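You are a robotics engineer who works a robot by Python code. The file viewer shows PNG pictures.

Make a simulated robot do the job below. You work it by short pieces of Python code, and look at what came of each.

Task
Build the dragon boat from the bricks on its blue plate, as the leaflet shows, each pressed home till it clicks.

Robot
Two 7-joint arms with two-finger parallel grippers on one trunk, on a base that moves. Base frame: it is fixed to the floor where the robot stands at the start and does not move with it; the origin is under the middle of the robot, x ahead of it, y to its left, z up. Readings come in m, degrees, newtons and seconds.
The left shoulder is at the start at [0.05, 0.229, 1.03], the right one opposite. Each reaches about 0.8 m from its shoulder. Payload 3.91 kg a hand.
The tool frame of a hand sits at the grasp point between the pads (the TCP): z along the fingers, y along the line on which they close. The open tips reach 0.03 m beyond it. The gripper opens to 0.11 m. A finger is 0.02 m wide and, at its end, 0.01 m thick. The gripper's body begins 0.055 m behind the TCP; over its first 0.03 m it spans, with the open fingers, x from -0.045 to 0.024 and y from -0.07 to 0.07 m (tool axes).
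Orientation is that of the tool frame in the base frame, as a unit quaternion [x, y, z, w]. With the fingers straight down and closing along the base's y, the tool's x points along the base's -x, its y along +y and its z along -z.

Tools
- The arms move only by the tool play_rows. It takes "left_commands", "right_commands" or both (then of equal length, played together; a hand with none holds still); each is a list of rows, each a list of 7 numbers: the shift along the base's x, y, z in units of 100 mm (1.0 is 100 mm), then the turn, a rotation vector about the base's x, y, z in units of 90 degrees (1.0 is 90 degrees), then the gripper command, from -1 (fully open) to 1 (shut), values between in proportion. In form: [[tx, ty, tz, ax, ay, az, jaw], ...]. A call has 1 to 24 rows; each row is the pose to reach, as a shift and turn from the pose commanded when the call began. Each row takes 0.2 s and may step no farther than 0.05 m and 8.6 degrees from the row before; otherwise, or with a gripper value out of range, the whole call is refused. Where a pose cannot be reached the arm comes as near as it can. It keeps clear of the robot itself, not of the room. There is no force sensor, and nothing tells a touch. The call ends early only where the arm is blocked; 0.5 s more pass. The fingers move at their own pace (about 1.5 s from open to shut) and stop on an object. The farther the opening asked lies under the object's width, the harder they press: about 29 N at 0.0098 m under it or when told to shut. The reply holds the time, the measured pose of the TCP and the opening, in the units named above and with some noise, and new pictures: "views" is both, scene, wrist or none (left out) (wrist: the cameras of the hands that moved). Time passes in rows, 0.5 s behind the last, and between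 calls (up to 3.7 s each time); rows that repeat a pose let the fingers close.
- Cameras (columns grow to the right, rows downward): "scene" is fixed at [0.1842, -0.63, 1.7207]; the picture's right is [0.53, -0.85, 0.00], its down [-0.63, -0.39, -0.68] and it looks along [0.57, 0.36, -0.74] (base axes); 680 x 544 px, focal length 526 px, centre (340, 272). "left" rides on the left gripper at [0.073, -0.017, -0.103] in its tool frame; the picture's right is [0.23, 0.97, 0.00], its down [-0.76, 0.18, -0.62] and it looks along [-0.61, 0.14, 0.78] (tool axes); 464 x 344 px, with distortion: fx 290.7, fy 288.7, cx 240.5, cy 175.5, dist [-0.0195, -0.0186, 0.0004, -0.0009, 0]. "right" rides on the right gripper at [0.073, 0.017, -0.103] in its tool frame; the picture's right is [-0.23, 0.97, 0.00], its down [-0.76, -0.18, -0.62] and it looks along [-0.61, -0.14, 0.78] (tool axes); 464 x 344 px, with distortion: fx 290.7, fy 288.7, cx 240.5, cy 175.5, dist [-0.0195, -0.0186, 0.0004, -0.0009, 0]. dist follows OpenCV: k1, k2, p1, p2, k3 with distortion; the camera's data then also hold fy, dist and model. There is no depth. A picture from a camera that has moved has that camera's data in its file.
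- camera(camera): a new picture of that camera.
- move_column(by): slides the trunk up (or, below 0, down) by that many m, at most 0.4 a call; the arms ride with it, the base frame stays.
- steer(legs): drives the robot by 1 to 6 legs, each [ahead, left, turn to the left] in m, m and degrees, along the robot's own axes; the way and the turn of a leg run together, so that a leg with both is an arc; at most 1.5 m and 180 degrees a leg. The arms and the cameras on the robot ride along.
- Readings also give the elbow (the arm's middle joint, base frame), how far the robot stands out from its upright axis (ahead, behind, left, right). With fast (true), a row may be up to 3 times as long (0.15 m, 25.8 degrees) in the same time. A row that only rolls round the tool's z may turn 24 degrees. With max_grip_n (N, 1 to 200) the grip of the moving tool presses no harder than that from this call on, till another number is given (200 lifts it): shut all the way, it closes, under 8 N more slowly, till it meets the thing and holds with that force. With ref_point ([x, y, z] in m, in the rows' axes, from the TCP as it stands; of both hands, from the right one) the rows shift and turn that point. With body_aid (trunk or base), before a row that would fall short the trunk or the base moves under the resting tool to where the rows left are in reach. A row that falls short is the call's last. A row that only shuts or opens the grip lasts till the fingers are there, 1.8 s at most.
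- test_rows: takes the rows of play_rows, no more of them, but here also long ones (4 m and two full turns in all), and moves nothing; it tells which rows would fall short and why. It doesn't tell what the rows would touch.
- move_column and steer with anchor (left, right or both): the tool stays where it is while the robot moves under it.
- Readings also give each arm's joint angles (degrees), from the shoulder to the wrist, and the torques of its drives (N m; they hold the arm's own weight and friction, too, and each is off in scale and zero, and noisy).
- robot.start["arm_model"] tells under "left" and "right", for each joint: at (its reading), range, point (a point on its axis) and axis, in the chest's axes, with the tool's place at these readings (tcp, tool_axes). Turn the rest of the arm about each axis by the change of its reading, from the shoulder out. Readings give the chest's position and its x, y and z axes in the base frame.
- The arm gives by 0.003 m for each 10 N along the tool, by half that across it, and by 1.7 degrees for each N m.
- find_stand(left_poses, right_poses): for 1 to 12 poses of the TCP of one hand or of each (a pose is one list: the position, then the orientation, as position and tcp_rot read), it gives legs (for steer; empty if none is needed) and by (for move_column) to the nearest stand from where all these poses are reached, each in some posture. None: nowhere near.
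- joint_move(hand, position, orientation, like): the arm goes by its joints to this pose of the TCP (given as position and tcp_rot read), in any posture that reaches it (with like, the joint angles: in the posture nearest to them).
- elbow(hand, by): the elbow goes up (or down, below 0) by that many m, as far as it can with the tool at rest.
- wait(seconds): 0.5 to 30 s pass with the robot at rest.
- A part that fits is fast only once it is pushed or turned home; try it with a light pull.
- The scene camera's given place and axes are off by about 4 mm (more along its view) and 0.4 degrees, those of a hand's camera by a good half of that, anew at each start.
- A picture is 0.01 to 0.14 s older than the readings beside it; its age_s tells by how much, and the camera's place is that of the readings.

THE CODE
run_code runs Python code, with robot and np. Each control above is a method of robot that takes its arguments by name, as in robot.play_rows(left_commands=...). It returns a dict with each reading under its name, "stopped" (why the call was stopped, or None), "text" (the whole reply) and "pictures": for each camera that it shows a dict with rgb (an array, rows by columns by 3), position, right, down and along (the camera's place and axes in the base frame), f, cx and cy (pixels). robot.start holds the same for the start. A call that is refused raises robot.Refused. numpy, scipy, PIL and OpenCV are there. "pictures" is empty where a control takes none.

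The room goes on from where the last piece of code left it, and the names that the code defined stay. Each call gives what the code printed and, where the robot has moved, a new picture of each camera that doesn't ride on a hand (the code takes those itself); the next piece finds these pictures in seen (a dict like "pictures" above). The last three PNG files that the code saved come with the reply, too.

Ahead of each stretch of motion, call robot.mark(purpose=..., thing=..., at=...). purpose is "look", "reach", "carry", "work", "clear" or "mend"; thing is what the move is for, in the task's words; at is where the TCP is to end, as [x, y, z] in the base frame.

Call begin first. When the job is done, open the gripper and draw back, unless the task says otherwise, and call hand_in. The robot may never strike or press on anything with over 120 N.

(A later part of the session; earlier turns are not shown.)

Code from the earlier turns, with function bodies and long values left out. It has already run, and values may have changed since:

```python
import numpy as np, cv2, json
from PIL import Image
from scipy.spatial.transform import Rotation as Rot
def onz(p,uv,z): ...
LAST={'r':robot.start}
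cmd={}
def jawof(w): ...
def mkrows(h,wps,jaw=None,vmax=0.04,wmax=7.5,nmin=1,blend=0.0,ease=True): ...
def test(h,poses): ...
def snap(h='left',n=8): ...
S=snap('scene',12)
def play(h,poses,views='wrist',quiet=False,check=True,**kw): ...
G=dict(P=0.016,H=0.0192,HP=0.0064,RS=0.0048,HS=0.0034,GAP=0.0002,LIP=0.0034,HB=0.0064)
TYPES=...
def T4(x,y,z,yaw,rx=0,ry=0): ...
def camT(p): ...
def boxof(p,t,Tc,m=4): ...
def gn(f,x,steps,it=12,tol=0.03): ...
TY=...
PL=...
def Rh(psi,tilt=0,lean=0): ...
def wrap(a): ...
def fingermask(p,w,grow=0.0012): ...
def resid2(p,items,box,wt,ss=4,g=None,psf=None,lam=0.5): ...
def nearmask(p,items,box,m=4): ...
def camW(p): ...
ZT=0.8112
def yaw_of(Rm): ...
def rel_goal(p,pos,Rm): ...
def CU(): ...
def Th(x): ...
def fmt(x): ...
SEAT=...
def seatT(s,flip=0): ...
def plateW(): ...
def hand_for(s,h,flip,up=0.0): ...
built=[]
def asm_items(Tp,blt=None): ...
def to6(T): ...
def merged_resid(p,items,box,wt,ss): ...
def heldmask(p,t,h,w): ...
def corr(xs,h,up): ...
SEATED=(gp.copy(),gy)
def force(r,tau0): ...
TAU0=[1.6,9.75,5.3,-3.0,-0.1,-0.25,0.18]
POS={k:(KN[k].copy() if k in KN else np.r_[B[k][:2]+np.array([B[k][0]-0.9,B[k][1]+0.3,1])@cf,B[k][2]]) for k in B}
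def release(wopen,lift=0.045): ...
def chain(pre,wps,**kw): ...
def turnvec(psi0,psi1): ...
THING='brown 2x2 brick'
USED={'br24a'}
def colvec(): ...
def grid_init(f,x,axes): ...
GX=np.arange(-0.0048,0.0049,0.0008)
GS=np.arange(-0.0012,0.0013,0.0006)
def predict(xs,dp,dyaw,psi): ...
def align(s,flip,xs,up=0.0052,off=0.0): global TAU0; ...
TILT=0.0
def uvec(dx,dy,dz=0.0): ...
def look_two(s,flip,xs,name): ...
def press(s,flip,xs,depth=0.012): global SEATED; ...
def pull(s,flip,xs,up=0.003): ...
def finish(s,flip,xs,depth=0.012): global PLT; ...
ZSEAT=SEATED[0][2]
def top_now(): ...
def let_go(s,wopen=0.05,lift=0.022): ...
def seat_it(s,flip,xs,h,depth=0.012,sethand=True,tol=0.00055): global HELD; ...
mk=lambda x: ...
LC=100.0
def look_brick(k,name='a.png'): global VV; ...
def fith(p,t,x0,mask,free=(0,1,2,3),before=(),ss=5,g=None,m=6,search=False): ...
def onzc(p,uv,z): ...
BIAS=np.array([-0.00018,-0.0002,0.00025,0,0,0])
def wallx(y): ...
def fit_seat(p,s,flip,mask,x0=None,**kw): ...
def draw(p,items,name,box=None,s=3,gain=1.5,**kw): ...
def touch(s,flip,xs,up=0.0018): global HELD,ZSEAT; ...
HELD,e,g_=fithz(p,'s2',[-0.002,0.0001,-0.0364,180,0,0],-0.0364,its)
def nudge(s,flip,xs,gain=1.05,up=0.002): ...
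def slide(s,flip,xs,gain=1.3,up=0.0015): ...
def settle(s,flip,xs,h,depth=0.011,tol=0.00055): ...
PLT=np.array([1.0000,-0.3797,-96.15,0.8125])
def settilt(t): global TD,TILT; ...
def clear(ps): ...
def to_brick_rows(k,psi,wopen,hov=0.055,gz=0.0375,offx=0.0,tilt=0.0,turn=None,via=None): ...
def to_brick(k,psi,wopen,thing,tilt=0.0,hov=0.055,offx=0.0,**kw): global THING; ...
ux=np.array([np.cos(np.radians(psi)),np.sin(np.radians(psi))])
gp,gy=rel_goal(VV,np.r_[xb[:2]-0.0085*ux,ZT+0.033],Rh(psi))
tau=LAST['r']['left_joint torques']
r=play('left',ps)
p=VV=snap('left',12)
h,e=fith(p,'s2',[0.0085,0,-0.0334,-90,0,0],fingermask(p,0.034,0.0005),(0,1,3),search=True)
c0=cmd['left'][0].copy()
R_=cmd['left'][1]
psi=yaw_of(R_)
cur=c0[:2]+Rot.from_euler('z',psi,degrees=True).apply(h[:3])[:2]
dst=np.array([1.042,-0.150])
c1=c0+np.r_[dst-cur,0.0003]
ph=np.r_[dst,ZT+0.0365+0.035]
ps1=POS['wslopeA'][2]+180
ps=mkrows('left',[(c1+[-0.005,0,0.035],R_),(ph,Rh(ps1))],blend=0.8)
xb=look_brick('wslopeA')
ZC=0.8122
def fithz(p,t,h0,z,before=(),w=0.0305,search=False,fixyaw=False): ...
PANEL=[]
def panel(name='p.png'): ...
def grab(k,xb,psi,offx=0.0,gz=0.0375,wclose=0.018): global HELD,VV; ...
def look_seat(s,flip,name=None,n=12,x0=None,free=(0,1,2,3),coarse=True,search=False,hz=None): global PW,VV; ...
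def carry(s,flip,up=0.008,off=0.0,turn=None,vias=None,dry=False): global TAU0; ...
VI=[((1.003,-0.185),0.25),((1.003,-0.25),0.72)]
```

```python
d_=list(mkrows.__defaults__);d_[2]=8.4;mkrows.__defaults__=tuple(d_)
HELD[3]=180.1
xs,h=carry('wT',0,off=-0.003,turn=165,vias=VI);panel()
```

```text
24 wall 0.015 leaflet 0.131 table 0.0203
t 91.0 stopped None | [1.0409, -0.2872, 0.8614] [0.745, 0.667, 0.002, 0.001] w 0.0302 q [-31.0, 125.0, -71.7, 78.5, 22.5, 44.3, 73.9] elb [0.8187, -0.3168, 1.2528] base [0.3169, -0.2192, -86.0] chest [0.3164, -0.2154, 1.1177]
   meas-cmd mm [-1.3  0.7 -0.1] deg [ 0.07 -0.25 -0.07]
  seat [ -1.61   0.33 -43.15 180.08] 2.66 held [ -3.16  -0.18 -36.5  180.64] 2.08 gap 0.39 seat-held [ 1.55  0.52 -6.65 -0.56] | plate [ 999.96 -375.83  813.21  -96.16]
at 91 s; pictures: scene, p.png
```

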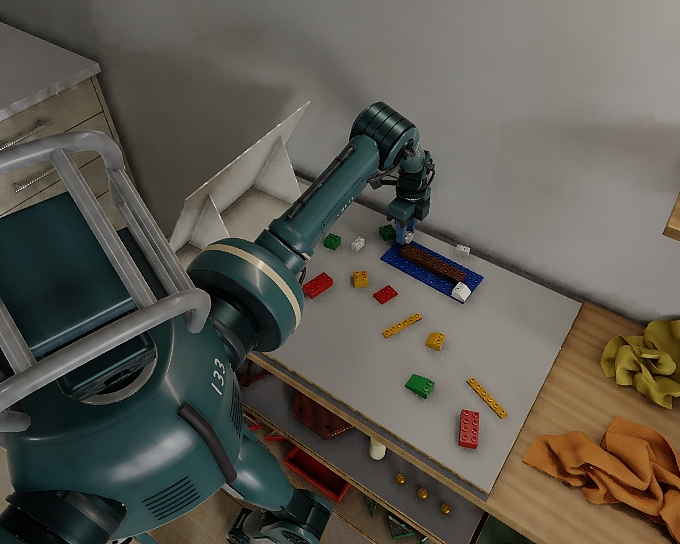

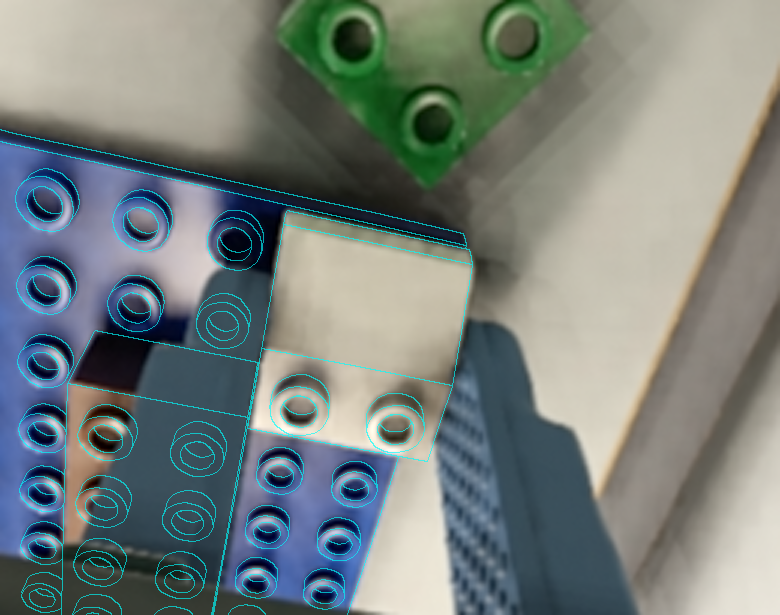

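```python
def seat_it(s,flip,xs,h,depth=0.011):
    global HELD
    y0=180*round(h[3]/180);HELD=np.r_[(h[:3]+HELD[:3])/2,y0+0.5*((h[3]+HELD[3])/2-y0),0,0]
    xs,h=touch(s,flip,xs)
    return settle(s,flip,xs,h,depth)
xs,h,ok=seat_it('wT',0,xs,h);PANEL[:]=PANEL[-2:];panel()
```

```text
touch: F [-2.5  3.1  9.5]
  seat [ -3.67  -0.52 -40.98 180.07] 2.57 held [ -3.15  -0.17 -36.5  180.27] 2.24 gap 0.33 seat-held [-0.52 -0.35 -4.48 -0.2 ] | plate [ 998.08 -375.71  812.89  -96.33]
pressed: F [-1.9  6.2 29.1] meas-cmd [ 0.   1.4 14.8]
  seat [ -3.79  -0.62 -40.52 180.28] 2.79 held [ -3.05  -0.2  -36.5  180.48] 2.28 gap 0.32 seat-held [-0.75 -0.42 -4.02 -0.21] | plate [ 998.48 -376.2   811.96  -96.22]
NOT HOME
at 93 s; pictures: scene, p.png
```

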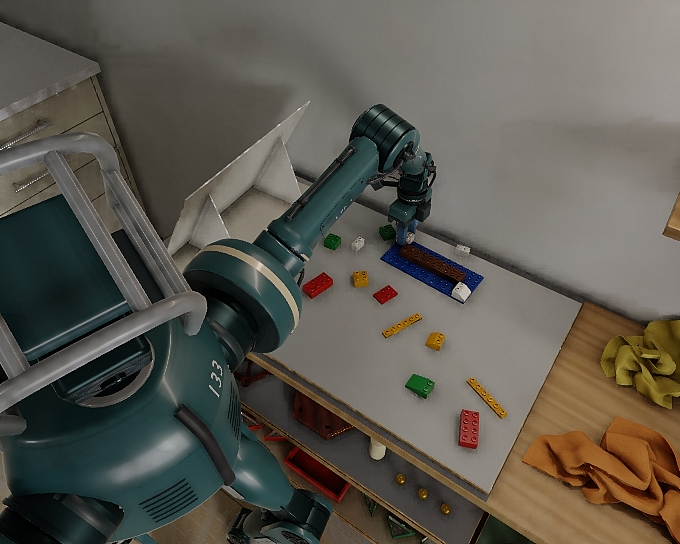

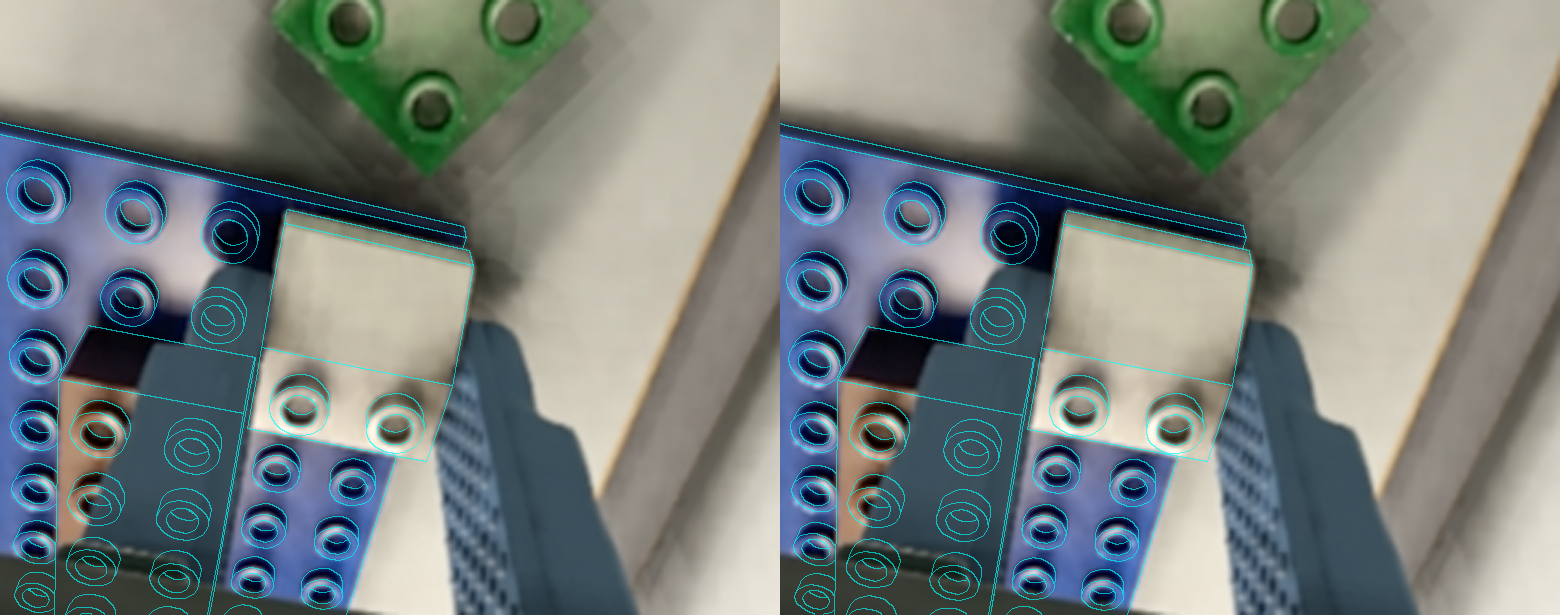

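```python
def rehz(xs,dz=-0.0037):
    global HELD
    o=np.linalg.inv(CU())[:3,3];v=HELD[:3]+[0,0,0.01]-o;HELD[:3]+=v/v[2]*(xs[2]-dz-HELD[2])
rehz(np.array([0,0,-0.0409]));d=xs-BIAS-HELD;print(fmt(HELD),fmt(d))
ZSEAT+=0.0009
gp,gy=SEATED;j=cmd['left'][2];R_=cmd['left'][1];g2=gp+uvec(d[0]*0.9,d[1]*0.9);g2[2]=ZSEAT;gp=np.r_[gp[:2],ZSEAT]
robot.mark(purpose='mend',thing=THING,at=g2.tolist())
r=play('left',[(gp+[0,0,-0.003],R_,j),(gp+[0,0,0.004],R_,j),(g2+[0,0,0.004],R_,j),(g2+[0,0,0.002],R_,j)]);print(force(r,TAU0))
xs,h=look_seat('wT',0,x0=np.r_[(HELD+BIAS)[:4],xs[4:]]+[0,0,-0.0035,0,0,0]);panel()
```

```text
[ -2.81  -0.1  -37.2  180.18   0.     0.  ] [-0.81 -0.32 -3.57  0.09  0.22  0.07]
t 93.8 stopped None | [1.043, -0.2879, 0.8583] [0.745, 0.667, 0.002, 0.0] w 0.0302 q [-32.5, 124.9, -70.9, 78.1, 23.6, 44.4, 73.4] elb [0.8221, -0.3197, 1.2491] base [0.3169, -0.2192, -86.0] chest [0.3154, -0.2147, 1.1173]
   meas-cmd mm [0.5 0.8 0.8] deg [ 0.15 -0.17  0.03]
[-1.3 -0.2  4.2]
  seat [ -3.93  -0.54 -40.8  180.17] 2.52 held [ -2.58  -0.03 -37.2  180.21] 2.17 gap 0.22 seat-held [-1.35 -0.51 -3.6  -0.04] | plate [ 998.09 -377.21  813.06  -96.11]
at 94 s; pictures: scene, p.png
```

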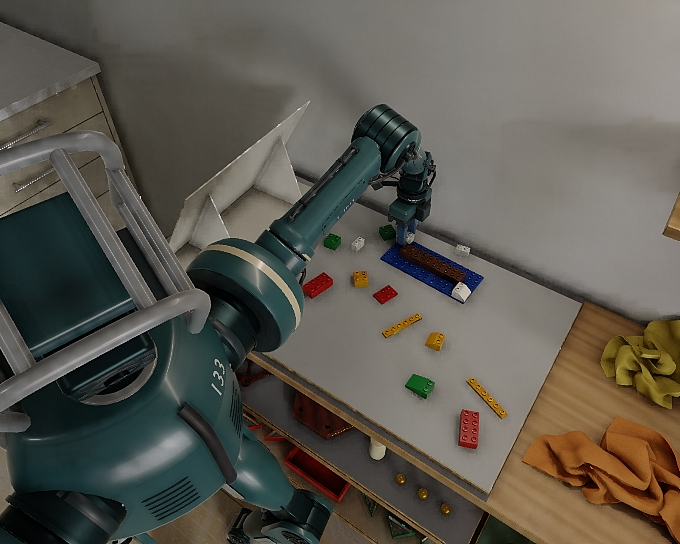

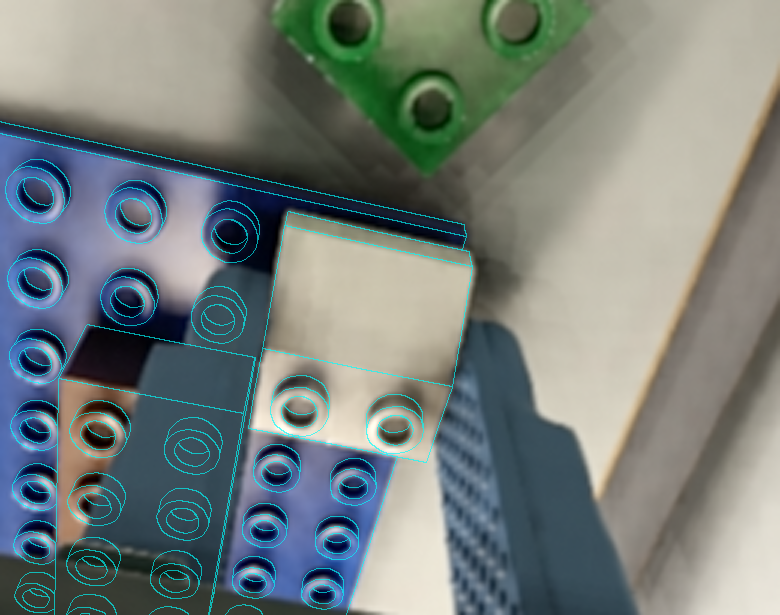

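```python
def slide(s,flip,xs,gain=1.25,up=0.0017):
    d=xs-BIAS-HELD;gp=cmd['left'][0]+uvec(gain*d[0],gain*d[1]);gp[2]=ZSEAT;j=cmd['left'][2]
    r=play('left',[(gp+[0,0,dz],cmd['left'][1],j) for dz in (0.003,up)],quiet=True)
    print('slide',np.round(gain*d[:2]*1e3,2),'F',force(r,TAU0))
    return look_seat(s,flip,x0=np.r_[(HELD+BIAS)[:4],xs[4:]]+[0,0,-0.0035,0,0,0])
def settle(s,flip,xs,h,depth=0.011):
    global HELD,ZSEAT
    for i in range(5):
        if np.abs((h-HELD)[:3]).max()>0.001: print('CHECK: held moved');return xs,h,False
        HELD[:2]=h[:2];F=force(LAST['r'],TAU0)[2]
        if xs[2]-HELD[2]<-0.0038 and F>2.0:
            ZSEAT+=min(-(xs[2]-HELD[2])-0.0037,0.0015);rehz(xs);print('   rests higher: held',fmt(HELD)[:3])
        d=xs-BIAS-HELD;n=np.hypot(d[0],d[1]);dz=xs[2]-HELD[2]
        if n>0.0035: print('CHECK');return xs,h,False
        if n<0.0004 and dz>-0.0039 or (n<0.0007 and dz>-0.00315): break
        if i==4: print('NOT ALIGNED');return xs,h,False
        xs,h=(slide if n<0.0015 else nudge)(s,flip,xs)
    return finish(s,flip,xs,depth)
xs,h,ok=settle('wT',0,xs,h);PANEL[:]=PANEL[-2:];panel()
```

```text
slide [-1.47 -0.39] F [-0.3 -3.4  0.5]
  seat [ -2.69  -0.25 -40.46 179.98] 2.48 held [ -2.58  -0.03 -37.2  180.29] 2.01 gap 0.23 seat-held [-0.12 -0.22 -3.26 -0.3 ] | plate [ 999.39 -375.53  812.41  -96.33]
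pressed: F [ 0.3  2.9 19.2] meas-cmd [-0.2 -0.  10.5]
  seat [ -2.69  -0.28 -37.17 180.1 ] 2.54 held [ -2.52  -0.05 -37.2  180.44] 1.97 gap 0.24 seat-held [-0.17 -0.23  0.03 -0.33] | plate [ 999.75 -374.44  813.05  -96.32]
pulled: F [-1.2  0.  -0.6] meas-cmd [-1.6 -0.2 -0.5]
  seat [ -2.79  -0.28 -37.28 180.15] 2.49 held [ -2.58  -0.05 -37.2  180.37] 1.99 gap 0.27 seat-held [-0.21 -0.23 -0.08 -0.22] | plate [ 997.06 -374.03  814.09  -96.08]
HOLDS plate rose mm 1.0
at 96 s; pictures: scene, p.png
```

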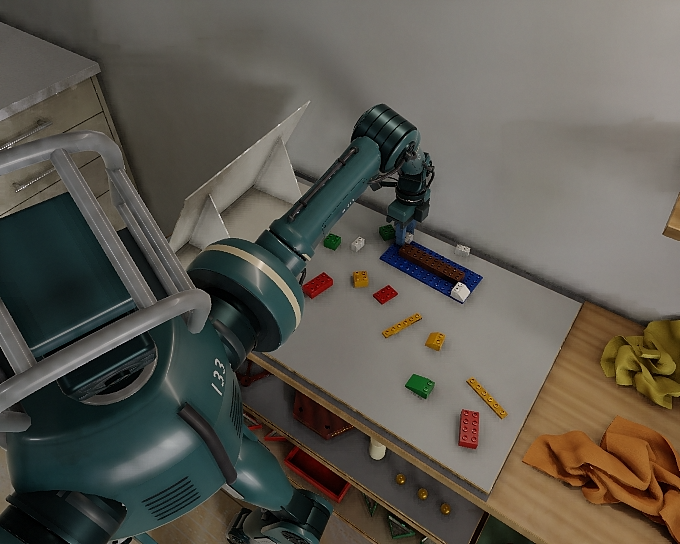

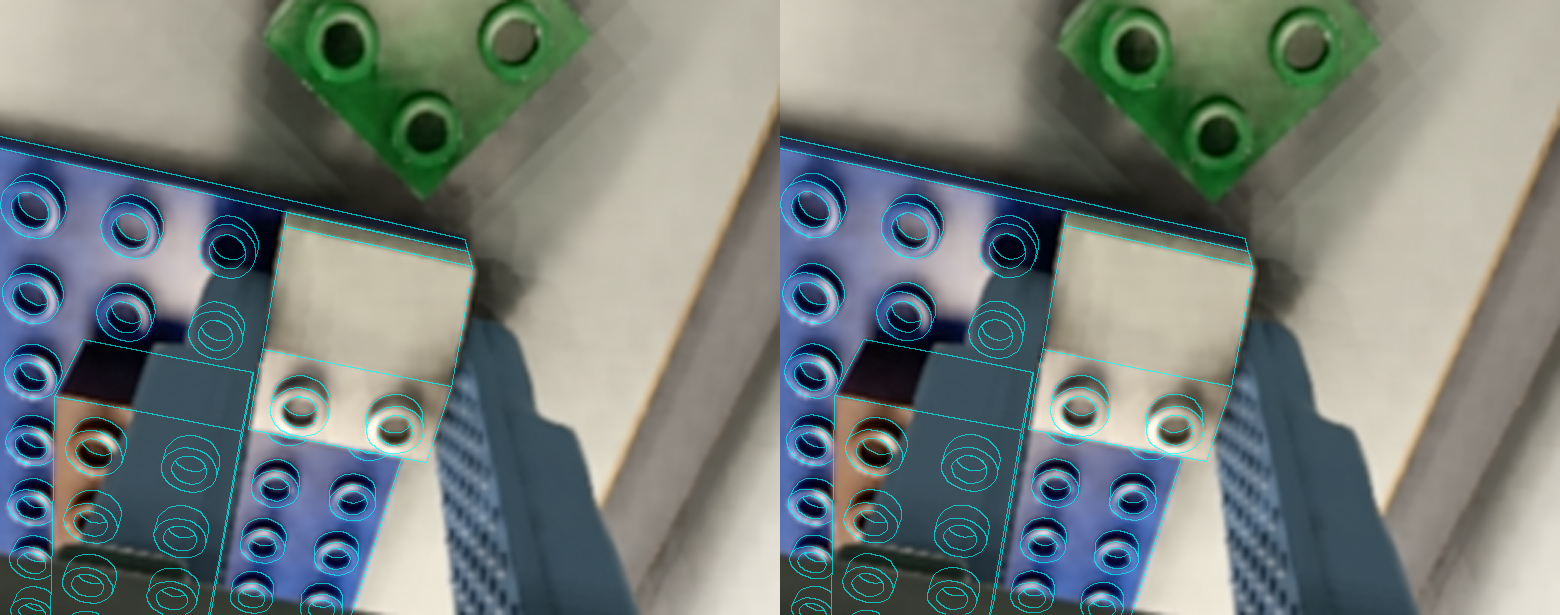

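```python
print('support tips',onz(S,np.array([[489,541],[610,415]])/2,0.815)-[0.008,0.011,0])
let_go('wT',0.05)
xb=to_brick('r24a',POS['r24a'][2],0.05,'red 2x4 brick',hov=0.045)
Cs=np.linalg.inv(camT(S));PSFS=dict(sy=0.55,am=1.0,sc=0.9)
def scene_plate(p,blt,x0):
    box=(372,215,495,312);mk=lambda x:asm_items(Cs@T4(x[0],x[1],0.8105,x[2]),blt)
    wt=nearmask(p,mk(x0),box,3).astype(float);rgb=p['f32'][box[1]:box[3],box[0]:box[2]]
    return gn(lambda x:resid2(p,mk(x),box,wt,5,psf=PSFS,lam=20),x0,[7e-4,7e-4,0.4],it=15)
SP0,e=scene_plate(S,[],PL[:3]);print(SP0,e)
SP,e=scene_plate(snap('scene',8),built,SP0);print(SP,e,(SP-SP0)*[1e3,1e3,1])
```

```text
support tips [[ 0.7658 -0.0102  0.815 ]
 [ 1.0265 -0.0027  0.815 ]]
wall 0.026 leaflet 0.050 table 0.0075
t 100.8 stopped None | [0.8337, -0.0677, 0.8939] [0.986, -0.165, 0.002, 0.0] w 0.0507 q [18.0, 146.8, -123.9, 120.1, 5.4, 22.7, -56.2] elb [0.7228, -0.1478, 1.3519] base [0.3169, -0.2192, -86.0] chest [0.317, -0.2153, 1.1174]
   meas-cmd mm [-1.4  0.3  0.2] deg [-0.04 -0.23  0.33]
r24a [835.98 -65.17 811.2  162.33] 2.28 was [  0.8351  -0.068  160.6689] cam-cmd [ 0.9  2.3 -2.2]
[  1.0124  -0.3688 -95.4343] 6.880600240000577
[  1.013   -0.3653 -95.9691] 7.645229348367331 [ 0.5438  3.5002 -0.5348]
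at 101 s; pictures: scene, a.png
```

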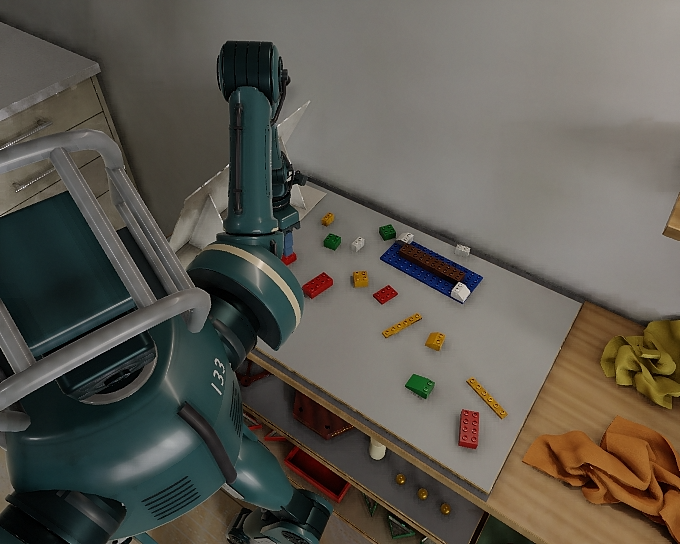

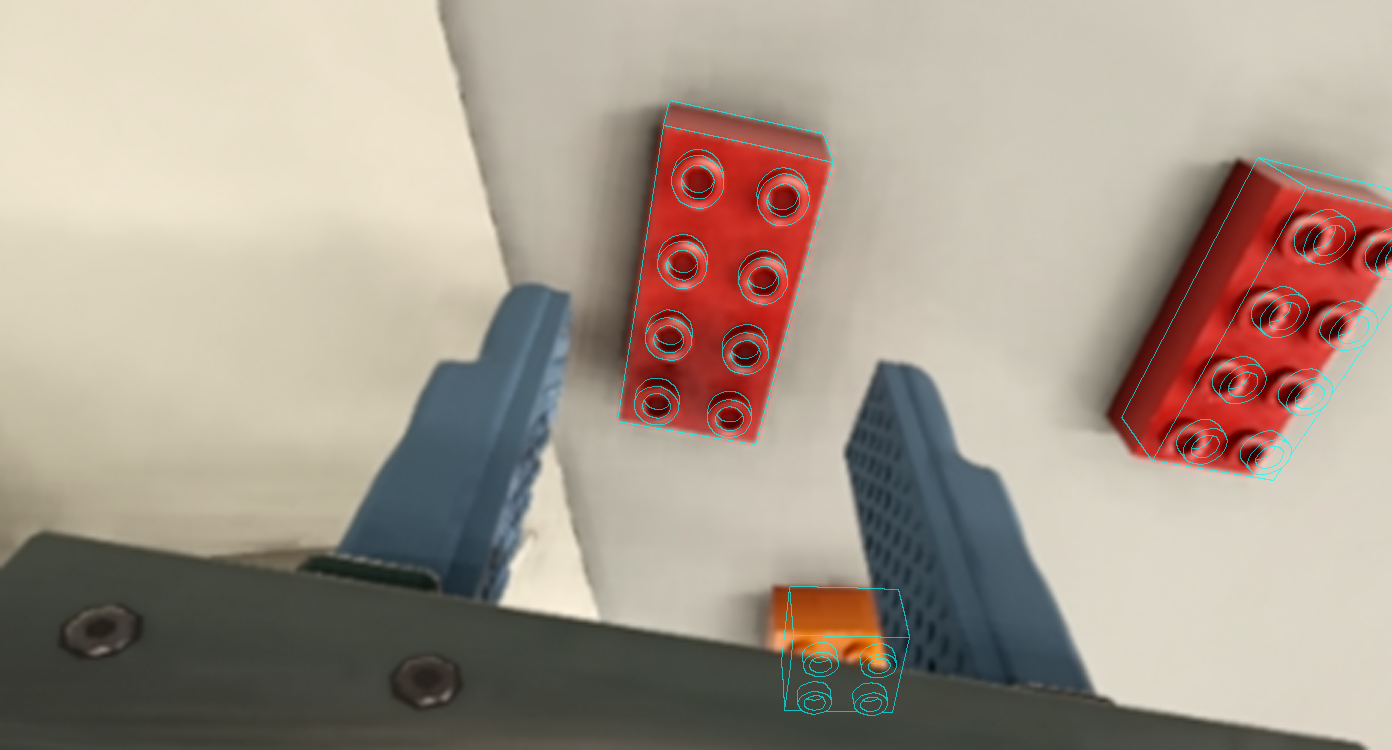

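```python
def upd_plate():
    global PLT,SP
    SP,e=scene_plate(snap('scene',8),built,SP);PLT=np.r_[np.array([0.9994,-0.3807,-95.6])+SP-SP0,0.8125];print('plate',PLT,round(e,1))
upd_plate()
grab('r24a',xb,xb[2])
xs,h=carry('r1',180);panel()
```

```text
plate [  0.9999  -0.3772 -96.1348   0.8125] 7.7
wall 0.191 leaflet 0.050 table 0.0085
w 0.0306 held [  0.12  -0.07 -37.5    0.09] 2.35 gap 0.48 world z 811.3
13 wall 0.056 leaflet 0.053 table 0.0233
t 105.5 stopped None | [1.0059, -0.3135, 0.881] [-0.668, 0.745, -0.001, 0.001] w 0.0306 q [-1.5, 126.3, -71.8, 88.6, -20.3, 40.5, -73.8] elb [0.8069, -0.2371, 1.2836] base [0.3169, -0.2192, -86.0] chest [0.3164, -0.2149, 1.119]
   meas-cmd mm [-0.8  0.2 -0.7] deg [-0.01 -0.16 -0.01]
  seat [ -0.31   0.55 -44.27  -0.05] 2.2 held [  0.01  -0.1  -37.5   -0.3 ] 1.92 gap 0.47 seat-held [-0.32  0.64 -6.77  0.25] | plate [1001.34 -379.13  812.01  -96.3 ]
at 106 s; pictures: scene, p.png
```

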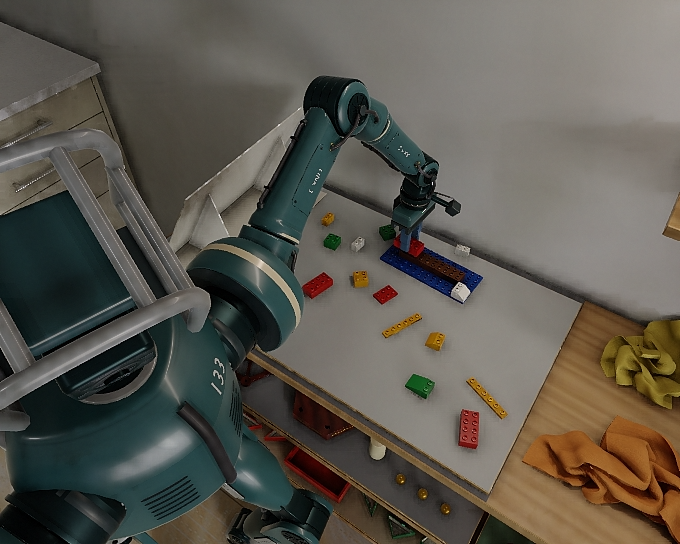

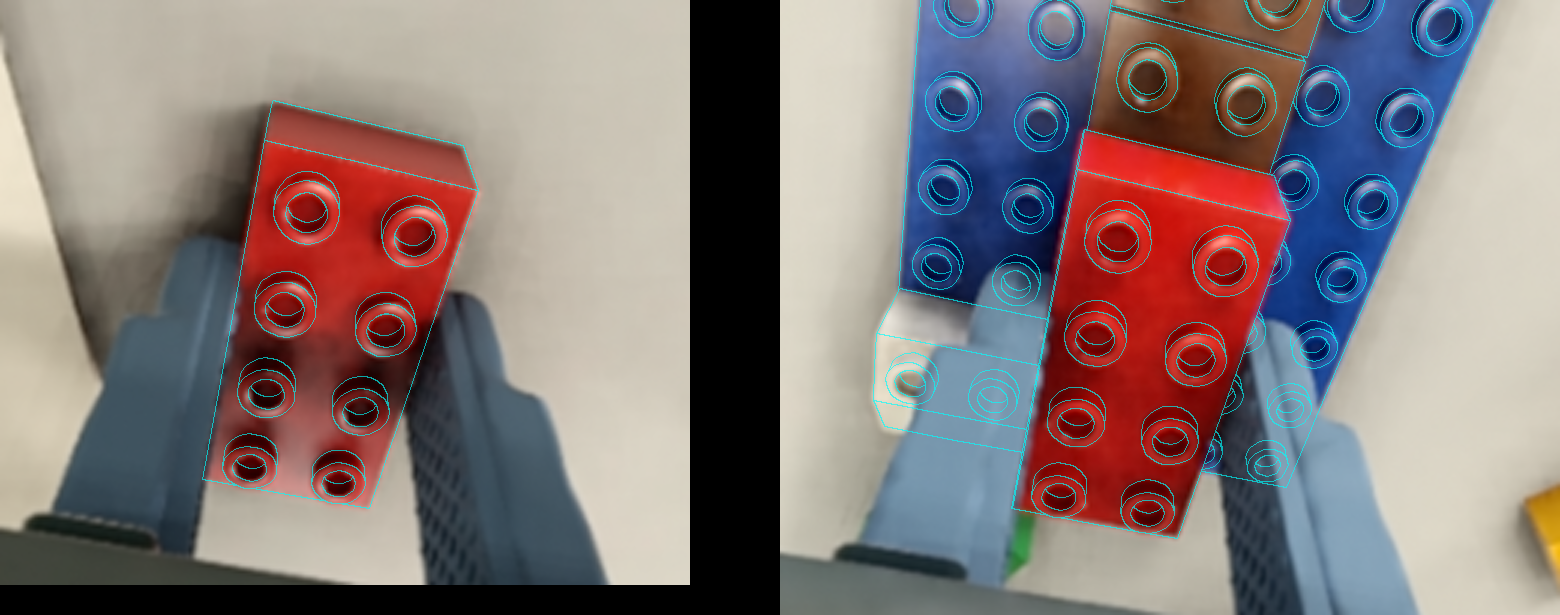

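```python
xs,h,ok=seat_it('r1',180,xs,h,0.012);PANEL[:]=PANEL[-2:];panel()
```

```text
touch: F [ 0.1 -1.2  4.3]
  seat [ -0.3   -0.48 -42.37   0.02] 2.07 held [  0.09  -0.06 -37.5   -0.3 ] 1.87 gap 0.46 seat-held [-0.39 -0.42 -4.87  0.32] | plate [ 999.81 -376.63  812.    -96.22]
   rests higher: held [  0.73   0.08 -38.67]
slide [-1.06 -0.44] F [ 0.4 -0.8  2.1]
  seat [  0.47  -0.27 -41.68  -0.18] 2.06 held [  0.67   0.11 -38.67  -0.37] 1.87 gap 0.27 seat-held [-0.2  -0.37 -3.01  0.2 ] | plate [ 998.86 -378.62  811.17  -96.5 ]
pressed: F [ 2.7 -0.3 16.1] meas-cmd [-0.3 -0.1 12.2]
  seat [  0.41  -0.07 -38.08  -0.14] 2.01 held [  0.73   0.16 -38.67  -0.35] 1.93 gap 0.31 seat-held [-0.32 -0.23  0.59  0.21] | plate [1000.34 -377.27  812.93  -96.44]
pulled: F [ 1.5 -0.9 -3.2] meas-cmd [-2.   0.4 -1.1]
  seat [  0.39  -0.11 -37.98  -0.12] 1.98 held [  0.69   0.16 -38.67  -0.39] 1.91 gap 0.31 seat-held [-0.3  -0.27  0.69  0.27] | plate [ 998.29 -378.11  814.65  -96.35]
HOLDS plate rose mm 1.7
at 109 s; pictures: scene, p.png
```

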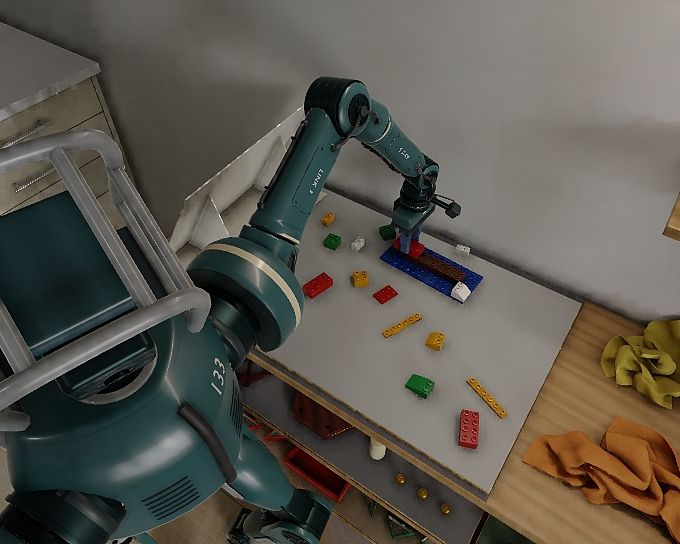

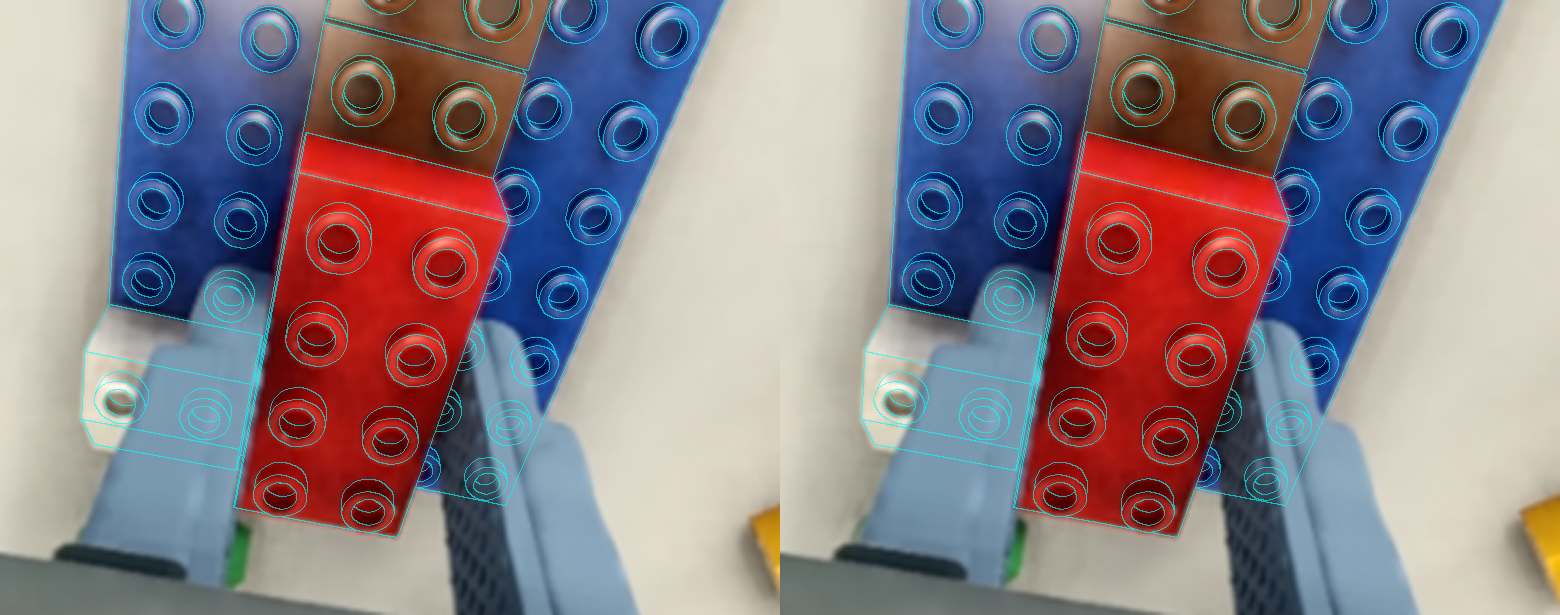

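```python
import inspect
ZC=0.8117
def settle(s,flip,xs,h,depth=0.011):
    global HELD,ZSEAT
    for i in range(5):
        if np.abs((h-HELD)[:3]).max()>0.001: print('CHECK: held moved');return xs,h,False
        HELD[:2]=h[:2];F=force(LAST['r'],TAU0)[2]
        if xs[2]-HELD[2]<-0.0041 and F>2.0:
            ZSEAT+=min(-(xs[2]-HELD[2])-0.004,0.0015);rehz(xs,-0.004);print('   rests higher: held',fmt(HELD)[:3])
        d=xs-BIAS-HELD;n=np.hypot(d[0],d[1]);dz=xs[2]-HELD[2]
        if n>0.0035: print('CHECK');return xs,h,False
        if n<0.00035 and dz>-0.0042 or (n<0.0007 and dz>-0.0034): break
        if i==4: print('NOT ALIGNED');return xs,h,False
        xs,h=(slide if n<0.0015 else nudge)(s,flip,xs)
    return finish(s,flip,xs,depth)
_lb=look_brick
def look_brick(k,name=None):
    x=_lb(k,None);p=VV;Ci=np.linalg.inv(camW(p))
    PANEL.append(draw(p,[(TY[k],Ci@T4(x[0],x[1],ZT,x[2]))],None,(40,0,440,250),2,1.6))
    if np.hypot(*(x[:2]-POS[k][:2]))>0.0065 or abs(x[2]-POS[k][2])>5: panel();raise RuntimeError('brick not where expected')
    return x
def fetch(k,dpsi,thing,wopen=0.05,offx=0.0,gz=0.0375,wclose=0.018,hov=0.045,**kw):
    xb=to_brick(k,POS[k][2]+dpsi,wopen,thing,hov=hov,offx=offx,gz=gz,**kw)
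    try: upd_plate()
    except Exception as e: print(e)
    return grab(k,xb,xb[2]+dpsi,offx,gz,wclose)
def upd_plate():
    global PLT,SP
    sp,e=scene_plate(snap('scene',8),built,SP);new=np.r_[np.array([0.9994,-0.3807,-95.6])+sp-SP0,0.8125]
    ok=e<10 and np.hypot(*(new-PLT)[:2])<0.004
    print('plate',new,round(e,1),'used' if ok else 'NOT used')
    if ok: SP=sp;PLT=(new+PLT)/2
let_go('r1',0.05)
fetch('r24b',0,'red 2x4 brick')
xs,h=carry('r2',180,off=0.0035);panel()
```

```text
wall 0.063 leaflet 0.167 table 0.0075
t 113.0 stopped None | [0.8125, -0.1848, 0.8938] [0.99, -0.141, 0.0, 0.0] w 0.0504 q [-3.8, 146.8, -99.9, 134.3, 35.0, 16.2, -62.6] elb [0.7373, -0.2477, 1.364] base [0.3169, -0.2192, -86.0] chest [0.3163, -0.2145, 1.1181]
   meas-cmd mm [-1.1 -0.2  0.1] deg [ 0.    0.   -0.03]
r24b [ 814.16 -183.28  811.2   163.7 ] 2.44 was [  0.8136  -0.1846 163.8192] cam-cmd [ 0.3  1.1 -2.6]
plate [  0.999   -0.3774 -96.1968   0.8125] 7.2 used
wall 0.206 leaflet 0.167 table 0.0080
w 0.0307 held [  1.     0.06 -37.5    0.13] 2.55 gap 0.35 world z 809.6
14 wall 0.061 leaflet 0.168 table 0.0220
Traceback (most recent call last):
  File "code72", line 36, in <module>
    xs,h=carry('r2',180,off=0.0035);panel()
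         ~~~~~^^^^^^^^^^^^^^^^^^^^^
  File "code64", line 52, in carry
    r=play('left',ps);TAU0=r['left_joint torques']
  File "code12", line 5, in play
    if 'every row is in reach' not in t: raise RuntimeError('NOT PLAYED: '+t)
                                         ^^^^^^^^^^^^^^^^^^^^^^^^^^^^^^^^^^^^
RuntimeError: NOT PLAYED: left hand would fall short: row 4 (row 4: joint 2 at its end (1 is at the shoulder); short by 0.023 m and 5.0 degrees; another posture of the arm reaches the last pose; with body_aid the robot looks for a place from which the rows are in reach)
at 115 s; pictures: scene
```

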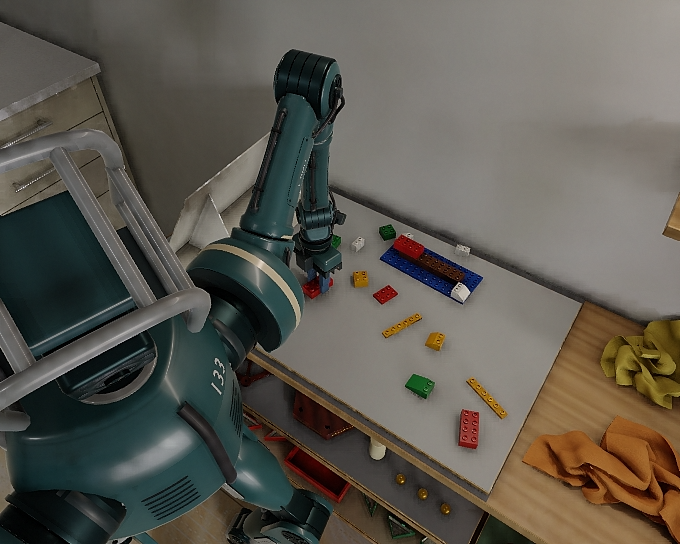

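```python
def carry(s,flip,up=0.008,off=0.0,turn=None,vias=None,dry=False,lift=0.036):
    global TAU0
    pp,py=hand_for(s,HELD,flip,up);pp=pp+off*colvec();c0=cmd['left'][0];p0=yaw_of(cmd['left'][1])
    zs=max(top_now()+0.012-HELD[2],pp[2]+0.022);d=wrap(py-p0)
    if turn: d=d+360*round((turn-d)/360)
    wps=[(np.r_[c0[:2],c0[2]+lift],cmd['left'][1],None,0.03)]
    L=np.linalg.norm(pp[:2]-c0[:2]);f=max(0.3,1-0.11/L)
    if vias: wps+=[(np.r_[v,zs] if len(v)==2 else v,Rh(p0+f*d,TILT)) for v,f in vias]
    else: wps+=[(np.r_[c0[:2]*(1-f/2)+pp[:2]*f/2,c0[2]+lift+0.25*(zs-c0[2]-lift)],Rh(p0+f/2*d,TILT)),(np.r_[c0[:2]*(1-f)+pp[:2]*f,zs],Rh(p0+(f+0.1)*d,TILT))]
    wps+=[(np.r_[pp[:2],zs],Rh(p0+d,TILT)),(pp+[0,0,0.018],Rh(p0+d,TILT)),(pp,Rh(p0+d,TILT),None,0.016)]
    ps=mkrows('left',wps,blend=0.6);print(len(ps),clear(ps))
    if dry: print(test('left',ps));return ps
    robot.mark(purpose='carry',thing=THING,at=(pp-[0,0,up]).tolist())
    r=play('left',ps);TAU0=r['left_joint torques']
    return look_seat(s,flip)
xs,h=carry('r2',180,off=0.0035);panel()
```

```text
14 wall 0.061 leaflet 0.168 table 0.0220
t 117.9 stopped None | [0.997, -0.3822, 0.8842] [-0.667, 0.745, 0.001, -0.002] w 0.0307 q [-27.6, 132.7, -58.1, 86.5, 4.4, 40.7, -83.0] elb [0.7923, -0.3332, 1.29] base [0.3169, -0.2192, -86.0] chest [0.3164, -0.2143, 1.1182]
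   meas-cmd mm [-1.2  0.   2. ] deg [-0.07  0.25  0.08]
  seat [  5.12   0.36 -46.33   0.03] 2.0 held [  0.99   0.14 -37.5    0.06] 1.99 gap 0.15 seat-held [ 4.13  0.22 -8.83 -0.03] | plate [ 999.1  -376.38  811.72  -96.39]
at 118 s; pictures: scene, p.png
```

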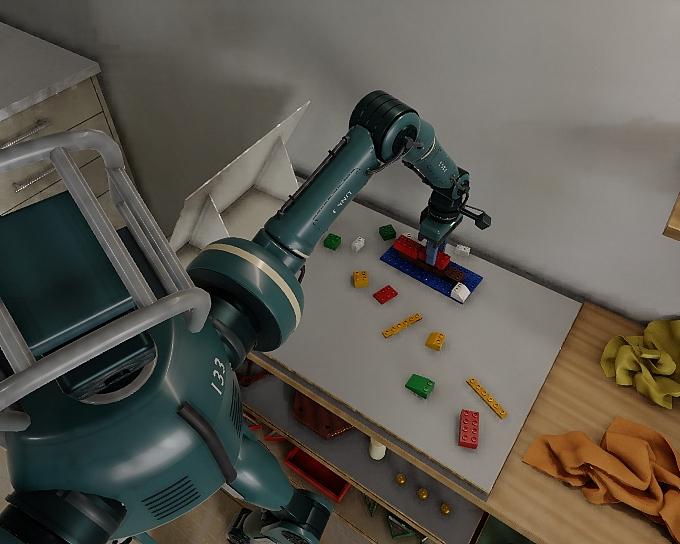

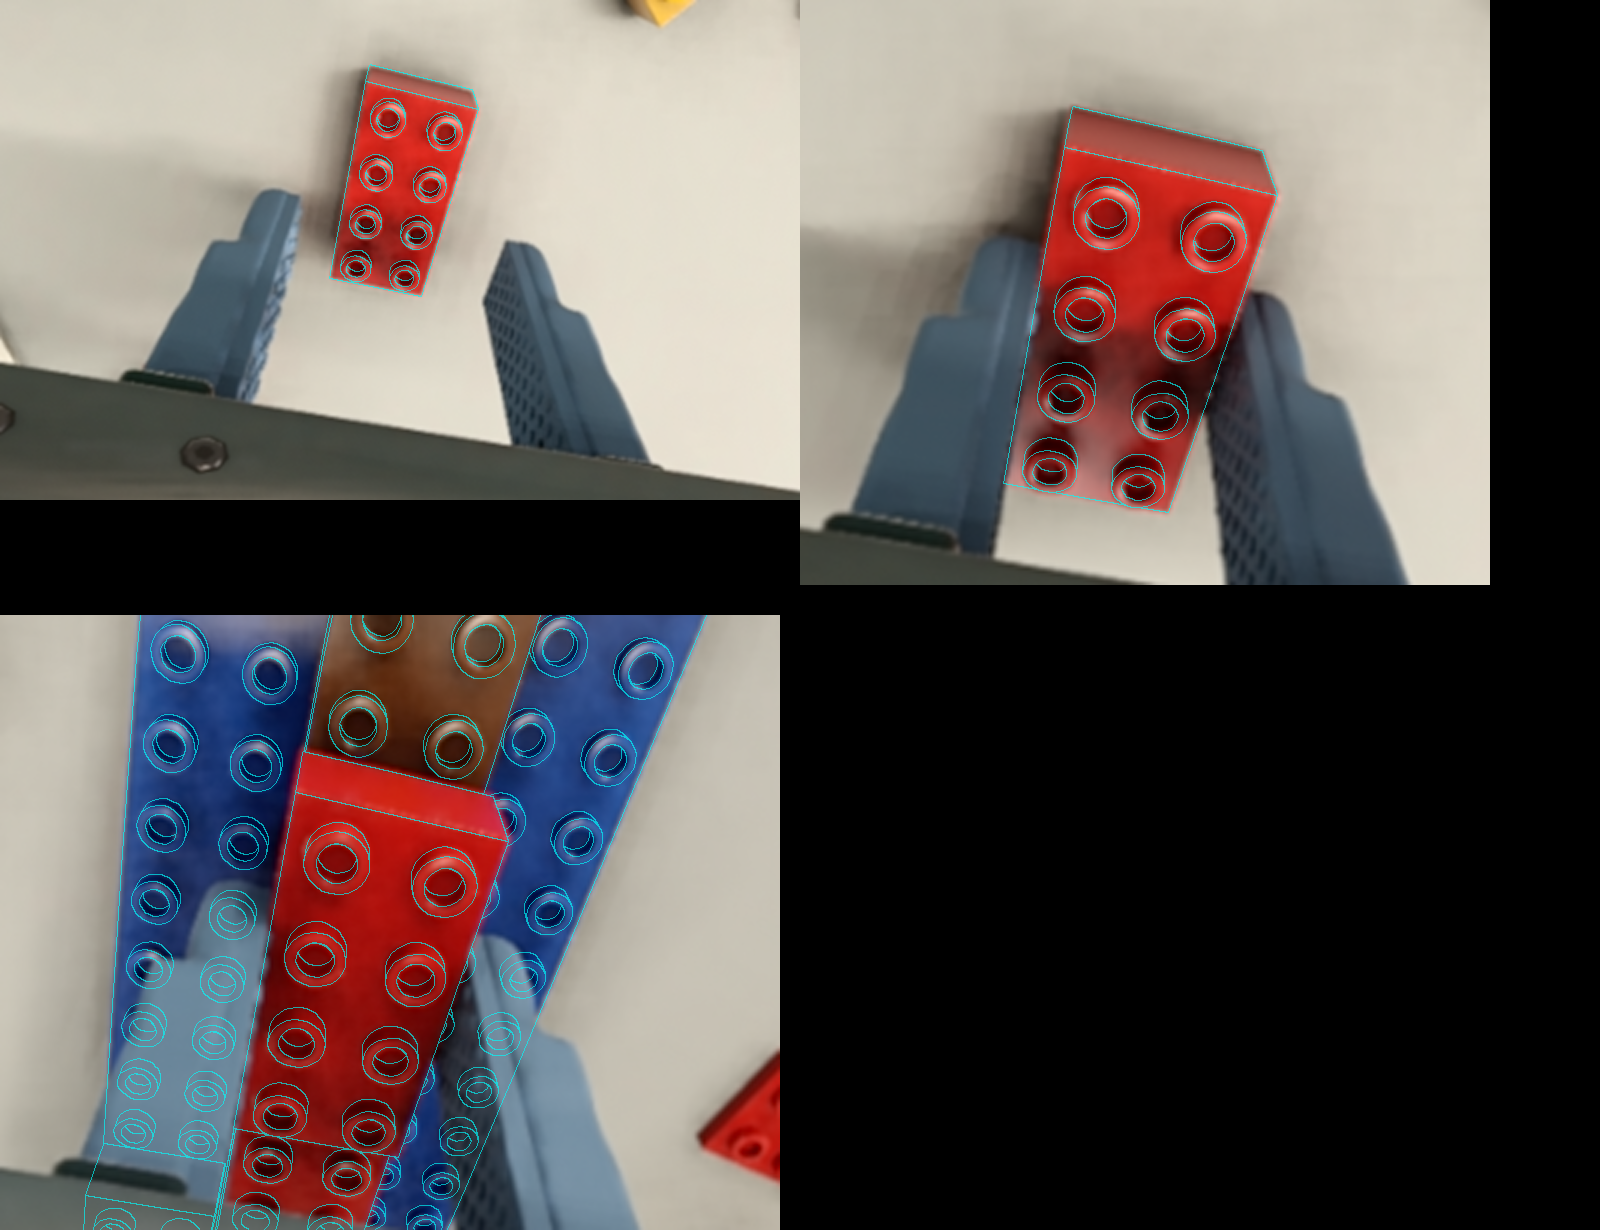

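```python
def last2():
    PANEL[:]=PANEL[-1:];panel()
xs,h,ok=seat_it('r2',180,xs,h,0.013);last2()
```

```text
touch: F [-1.7  1.4  4.7]
  seat [  0.7   -0.15 -40.24   0.04] 1.99 held [  0.93   0.02 -37.5   -0.26] 1.91 gap 0.20 seat-held [-0.23 -0.17 -2.74  0.3 ] | plate [ 998.76 -376.7   813.06  -96.47]
pressed: F [ 4.3  4.  21.2] meas-cmd [-0.9 -0.5 13.2]
  seat [  0.56   0.09 -36.64   0.03] 1.87 held [  1.09   0.16 -37.5   -0.01] 1.92 gap 0.13 seat-held [-0.53 -0.07  0.86  0.04] | plate [1000.09 -377.54  812.97  -96.44]
pulled: F [-2.6  0.1 -1.5] meas-cmd [-0.7 -0.6 -0.7]
  seat [  0.61   0.1  -36.71   0.07] 1.86 held [  1.09   0.17 -37.5   -0.03] 1.9 gap 0.19 seat-held [-0.48 -0.06  0.79  0.11] | plate [ 997.69 -378.15  814.19  -96.33]
HOLDS plate rose mm 1.2
at 121 s; pictures: scene, p.png
```

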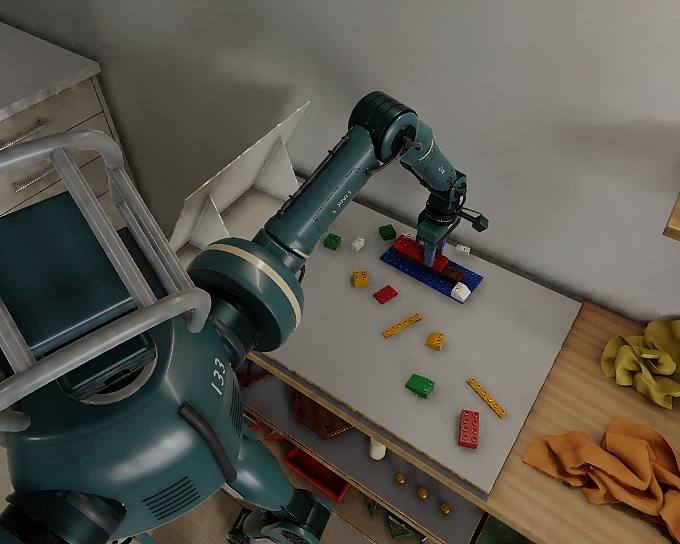

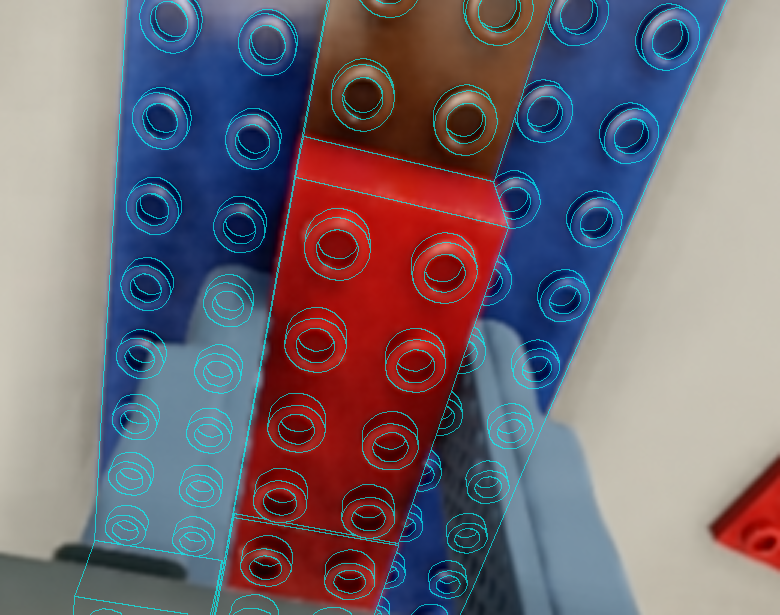

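```python
def to_brick_rows(k,psi,wopen,hov=0.055,gz=0.0375,offx=0.0,tilt=0.0,turn=None,via=None):
    c0=cmd['left'][0];p0=yaw_of(cmd['left'][1]);d=wrap(psi-p0)
    if turn: d=d+360*round((turn-d)/360)
    ph=np.r_[POS[k][:2]+offx*np.array([np.cos(np.radians(psi)),np.sin(np.radians(psi))]),ZT+gz+hov];zs=max(top_now()+0.043,ph[2],c0[2]+0.004)
    L=np.linalg.norm(ph[:2]-c0[:2]);f=min(0.6,0.11/L)
    m=c0[:2]*(1-f)+ph[:2]*f if via is None else np.array(via);m2=(m+ph[:2])/2;f2=(1+f)/2
    wps=[(np.r_[c0[:2],zs],cmd['left'][1]),(np.r_[m,zs],Rh(p0+f*d,TILT*(1-f)+f*tilt)),(np.r_[m2,ph[2]+0.3*(zs-ph[2])],Rh(p0+f2*d,TILT*(1-f2)+f2*tilt)),(ph,Rh(p0+d,tilt))]
    return mkrows('left',wps,blend=0.8,jaw=jawof(wopen)),ph-[0,0,hov]
let_go('r2',0.05)
fetch('r24c',0,'red 2x4 brick')
xs,h=carry('r3',180,off=0.0035);PANEL[:]=PANEL[-2:];panel()
```

```text
wall 0.069 leaflet 0.361 table 0.0075
t 124.8 stopped None | [0.6689, -0.6083, 0.8938] [-0.17, 0.985, 0.0, 0.001] w 0.0504 q [-40.2, 142.1, 10.5, 110.3, -57.2, 43.7, -44.3] elb [0.7471, -0.411, 1.2931] base [0.3169, -0.2192, -86.0] chest [0.3176, -0.2147, 1.1184]
   meas-cmd mm [-0.8  0.2  0.1] deg [ 0.02 -0.11  0.42]
r24c [ 667.24 -608.6   811.2    19.34] 2.06 was [ 0.6697 -0.6085 19.1602] cam-cmd [-1.5 -1.   0.3]
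plate [  0.9983  -0.3775 -96.2911   0.8125] 10.2 NOT used
wall 0.366 leaflet 0.583 table 0.0080
w 0.0304 held [ -0.37  -0.19 -37.5   -0.1 ] 2.25 gap 0.38 world z 810.9
13 wall 0.065 leaflet 0.423 table 0.0229
t 129.5 stopped None | [0.99, -0.4441, 0.8828] [-0.667, 0.745, 0.001, -0.002] w 0.0304 q [2.1, 113.6, -44.4, 82.4, -54.7, 56.3, -39.2] elb [0.838, -0.2374, 1.2303] base [0.3169, -0.2192, -86.0] chest [0.3168, -0.2152, 1.1181]
   meas-cmd mm [-0.1  0.7  0.6] deg [-0.07  0.25 -0.1 ]
  seat [  2.3   -0.81 -45.41   0.02] 1.84 held [ -0.18   0.03 -37.5    0.08] 1.96 gap 0.33 seat-held [ 2.48 -0.84 -7.91 -0.06] | plate [ 998.5  -378.49  811.81  -96.25]
at 129 s; pictures: scene, p.png
```

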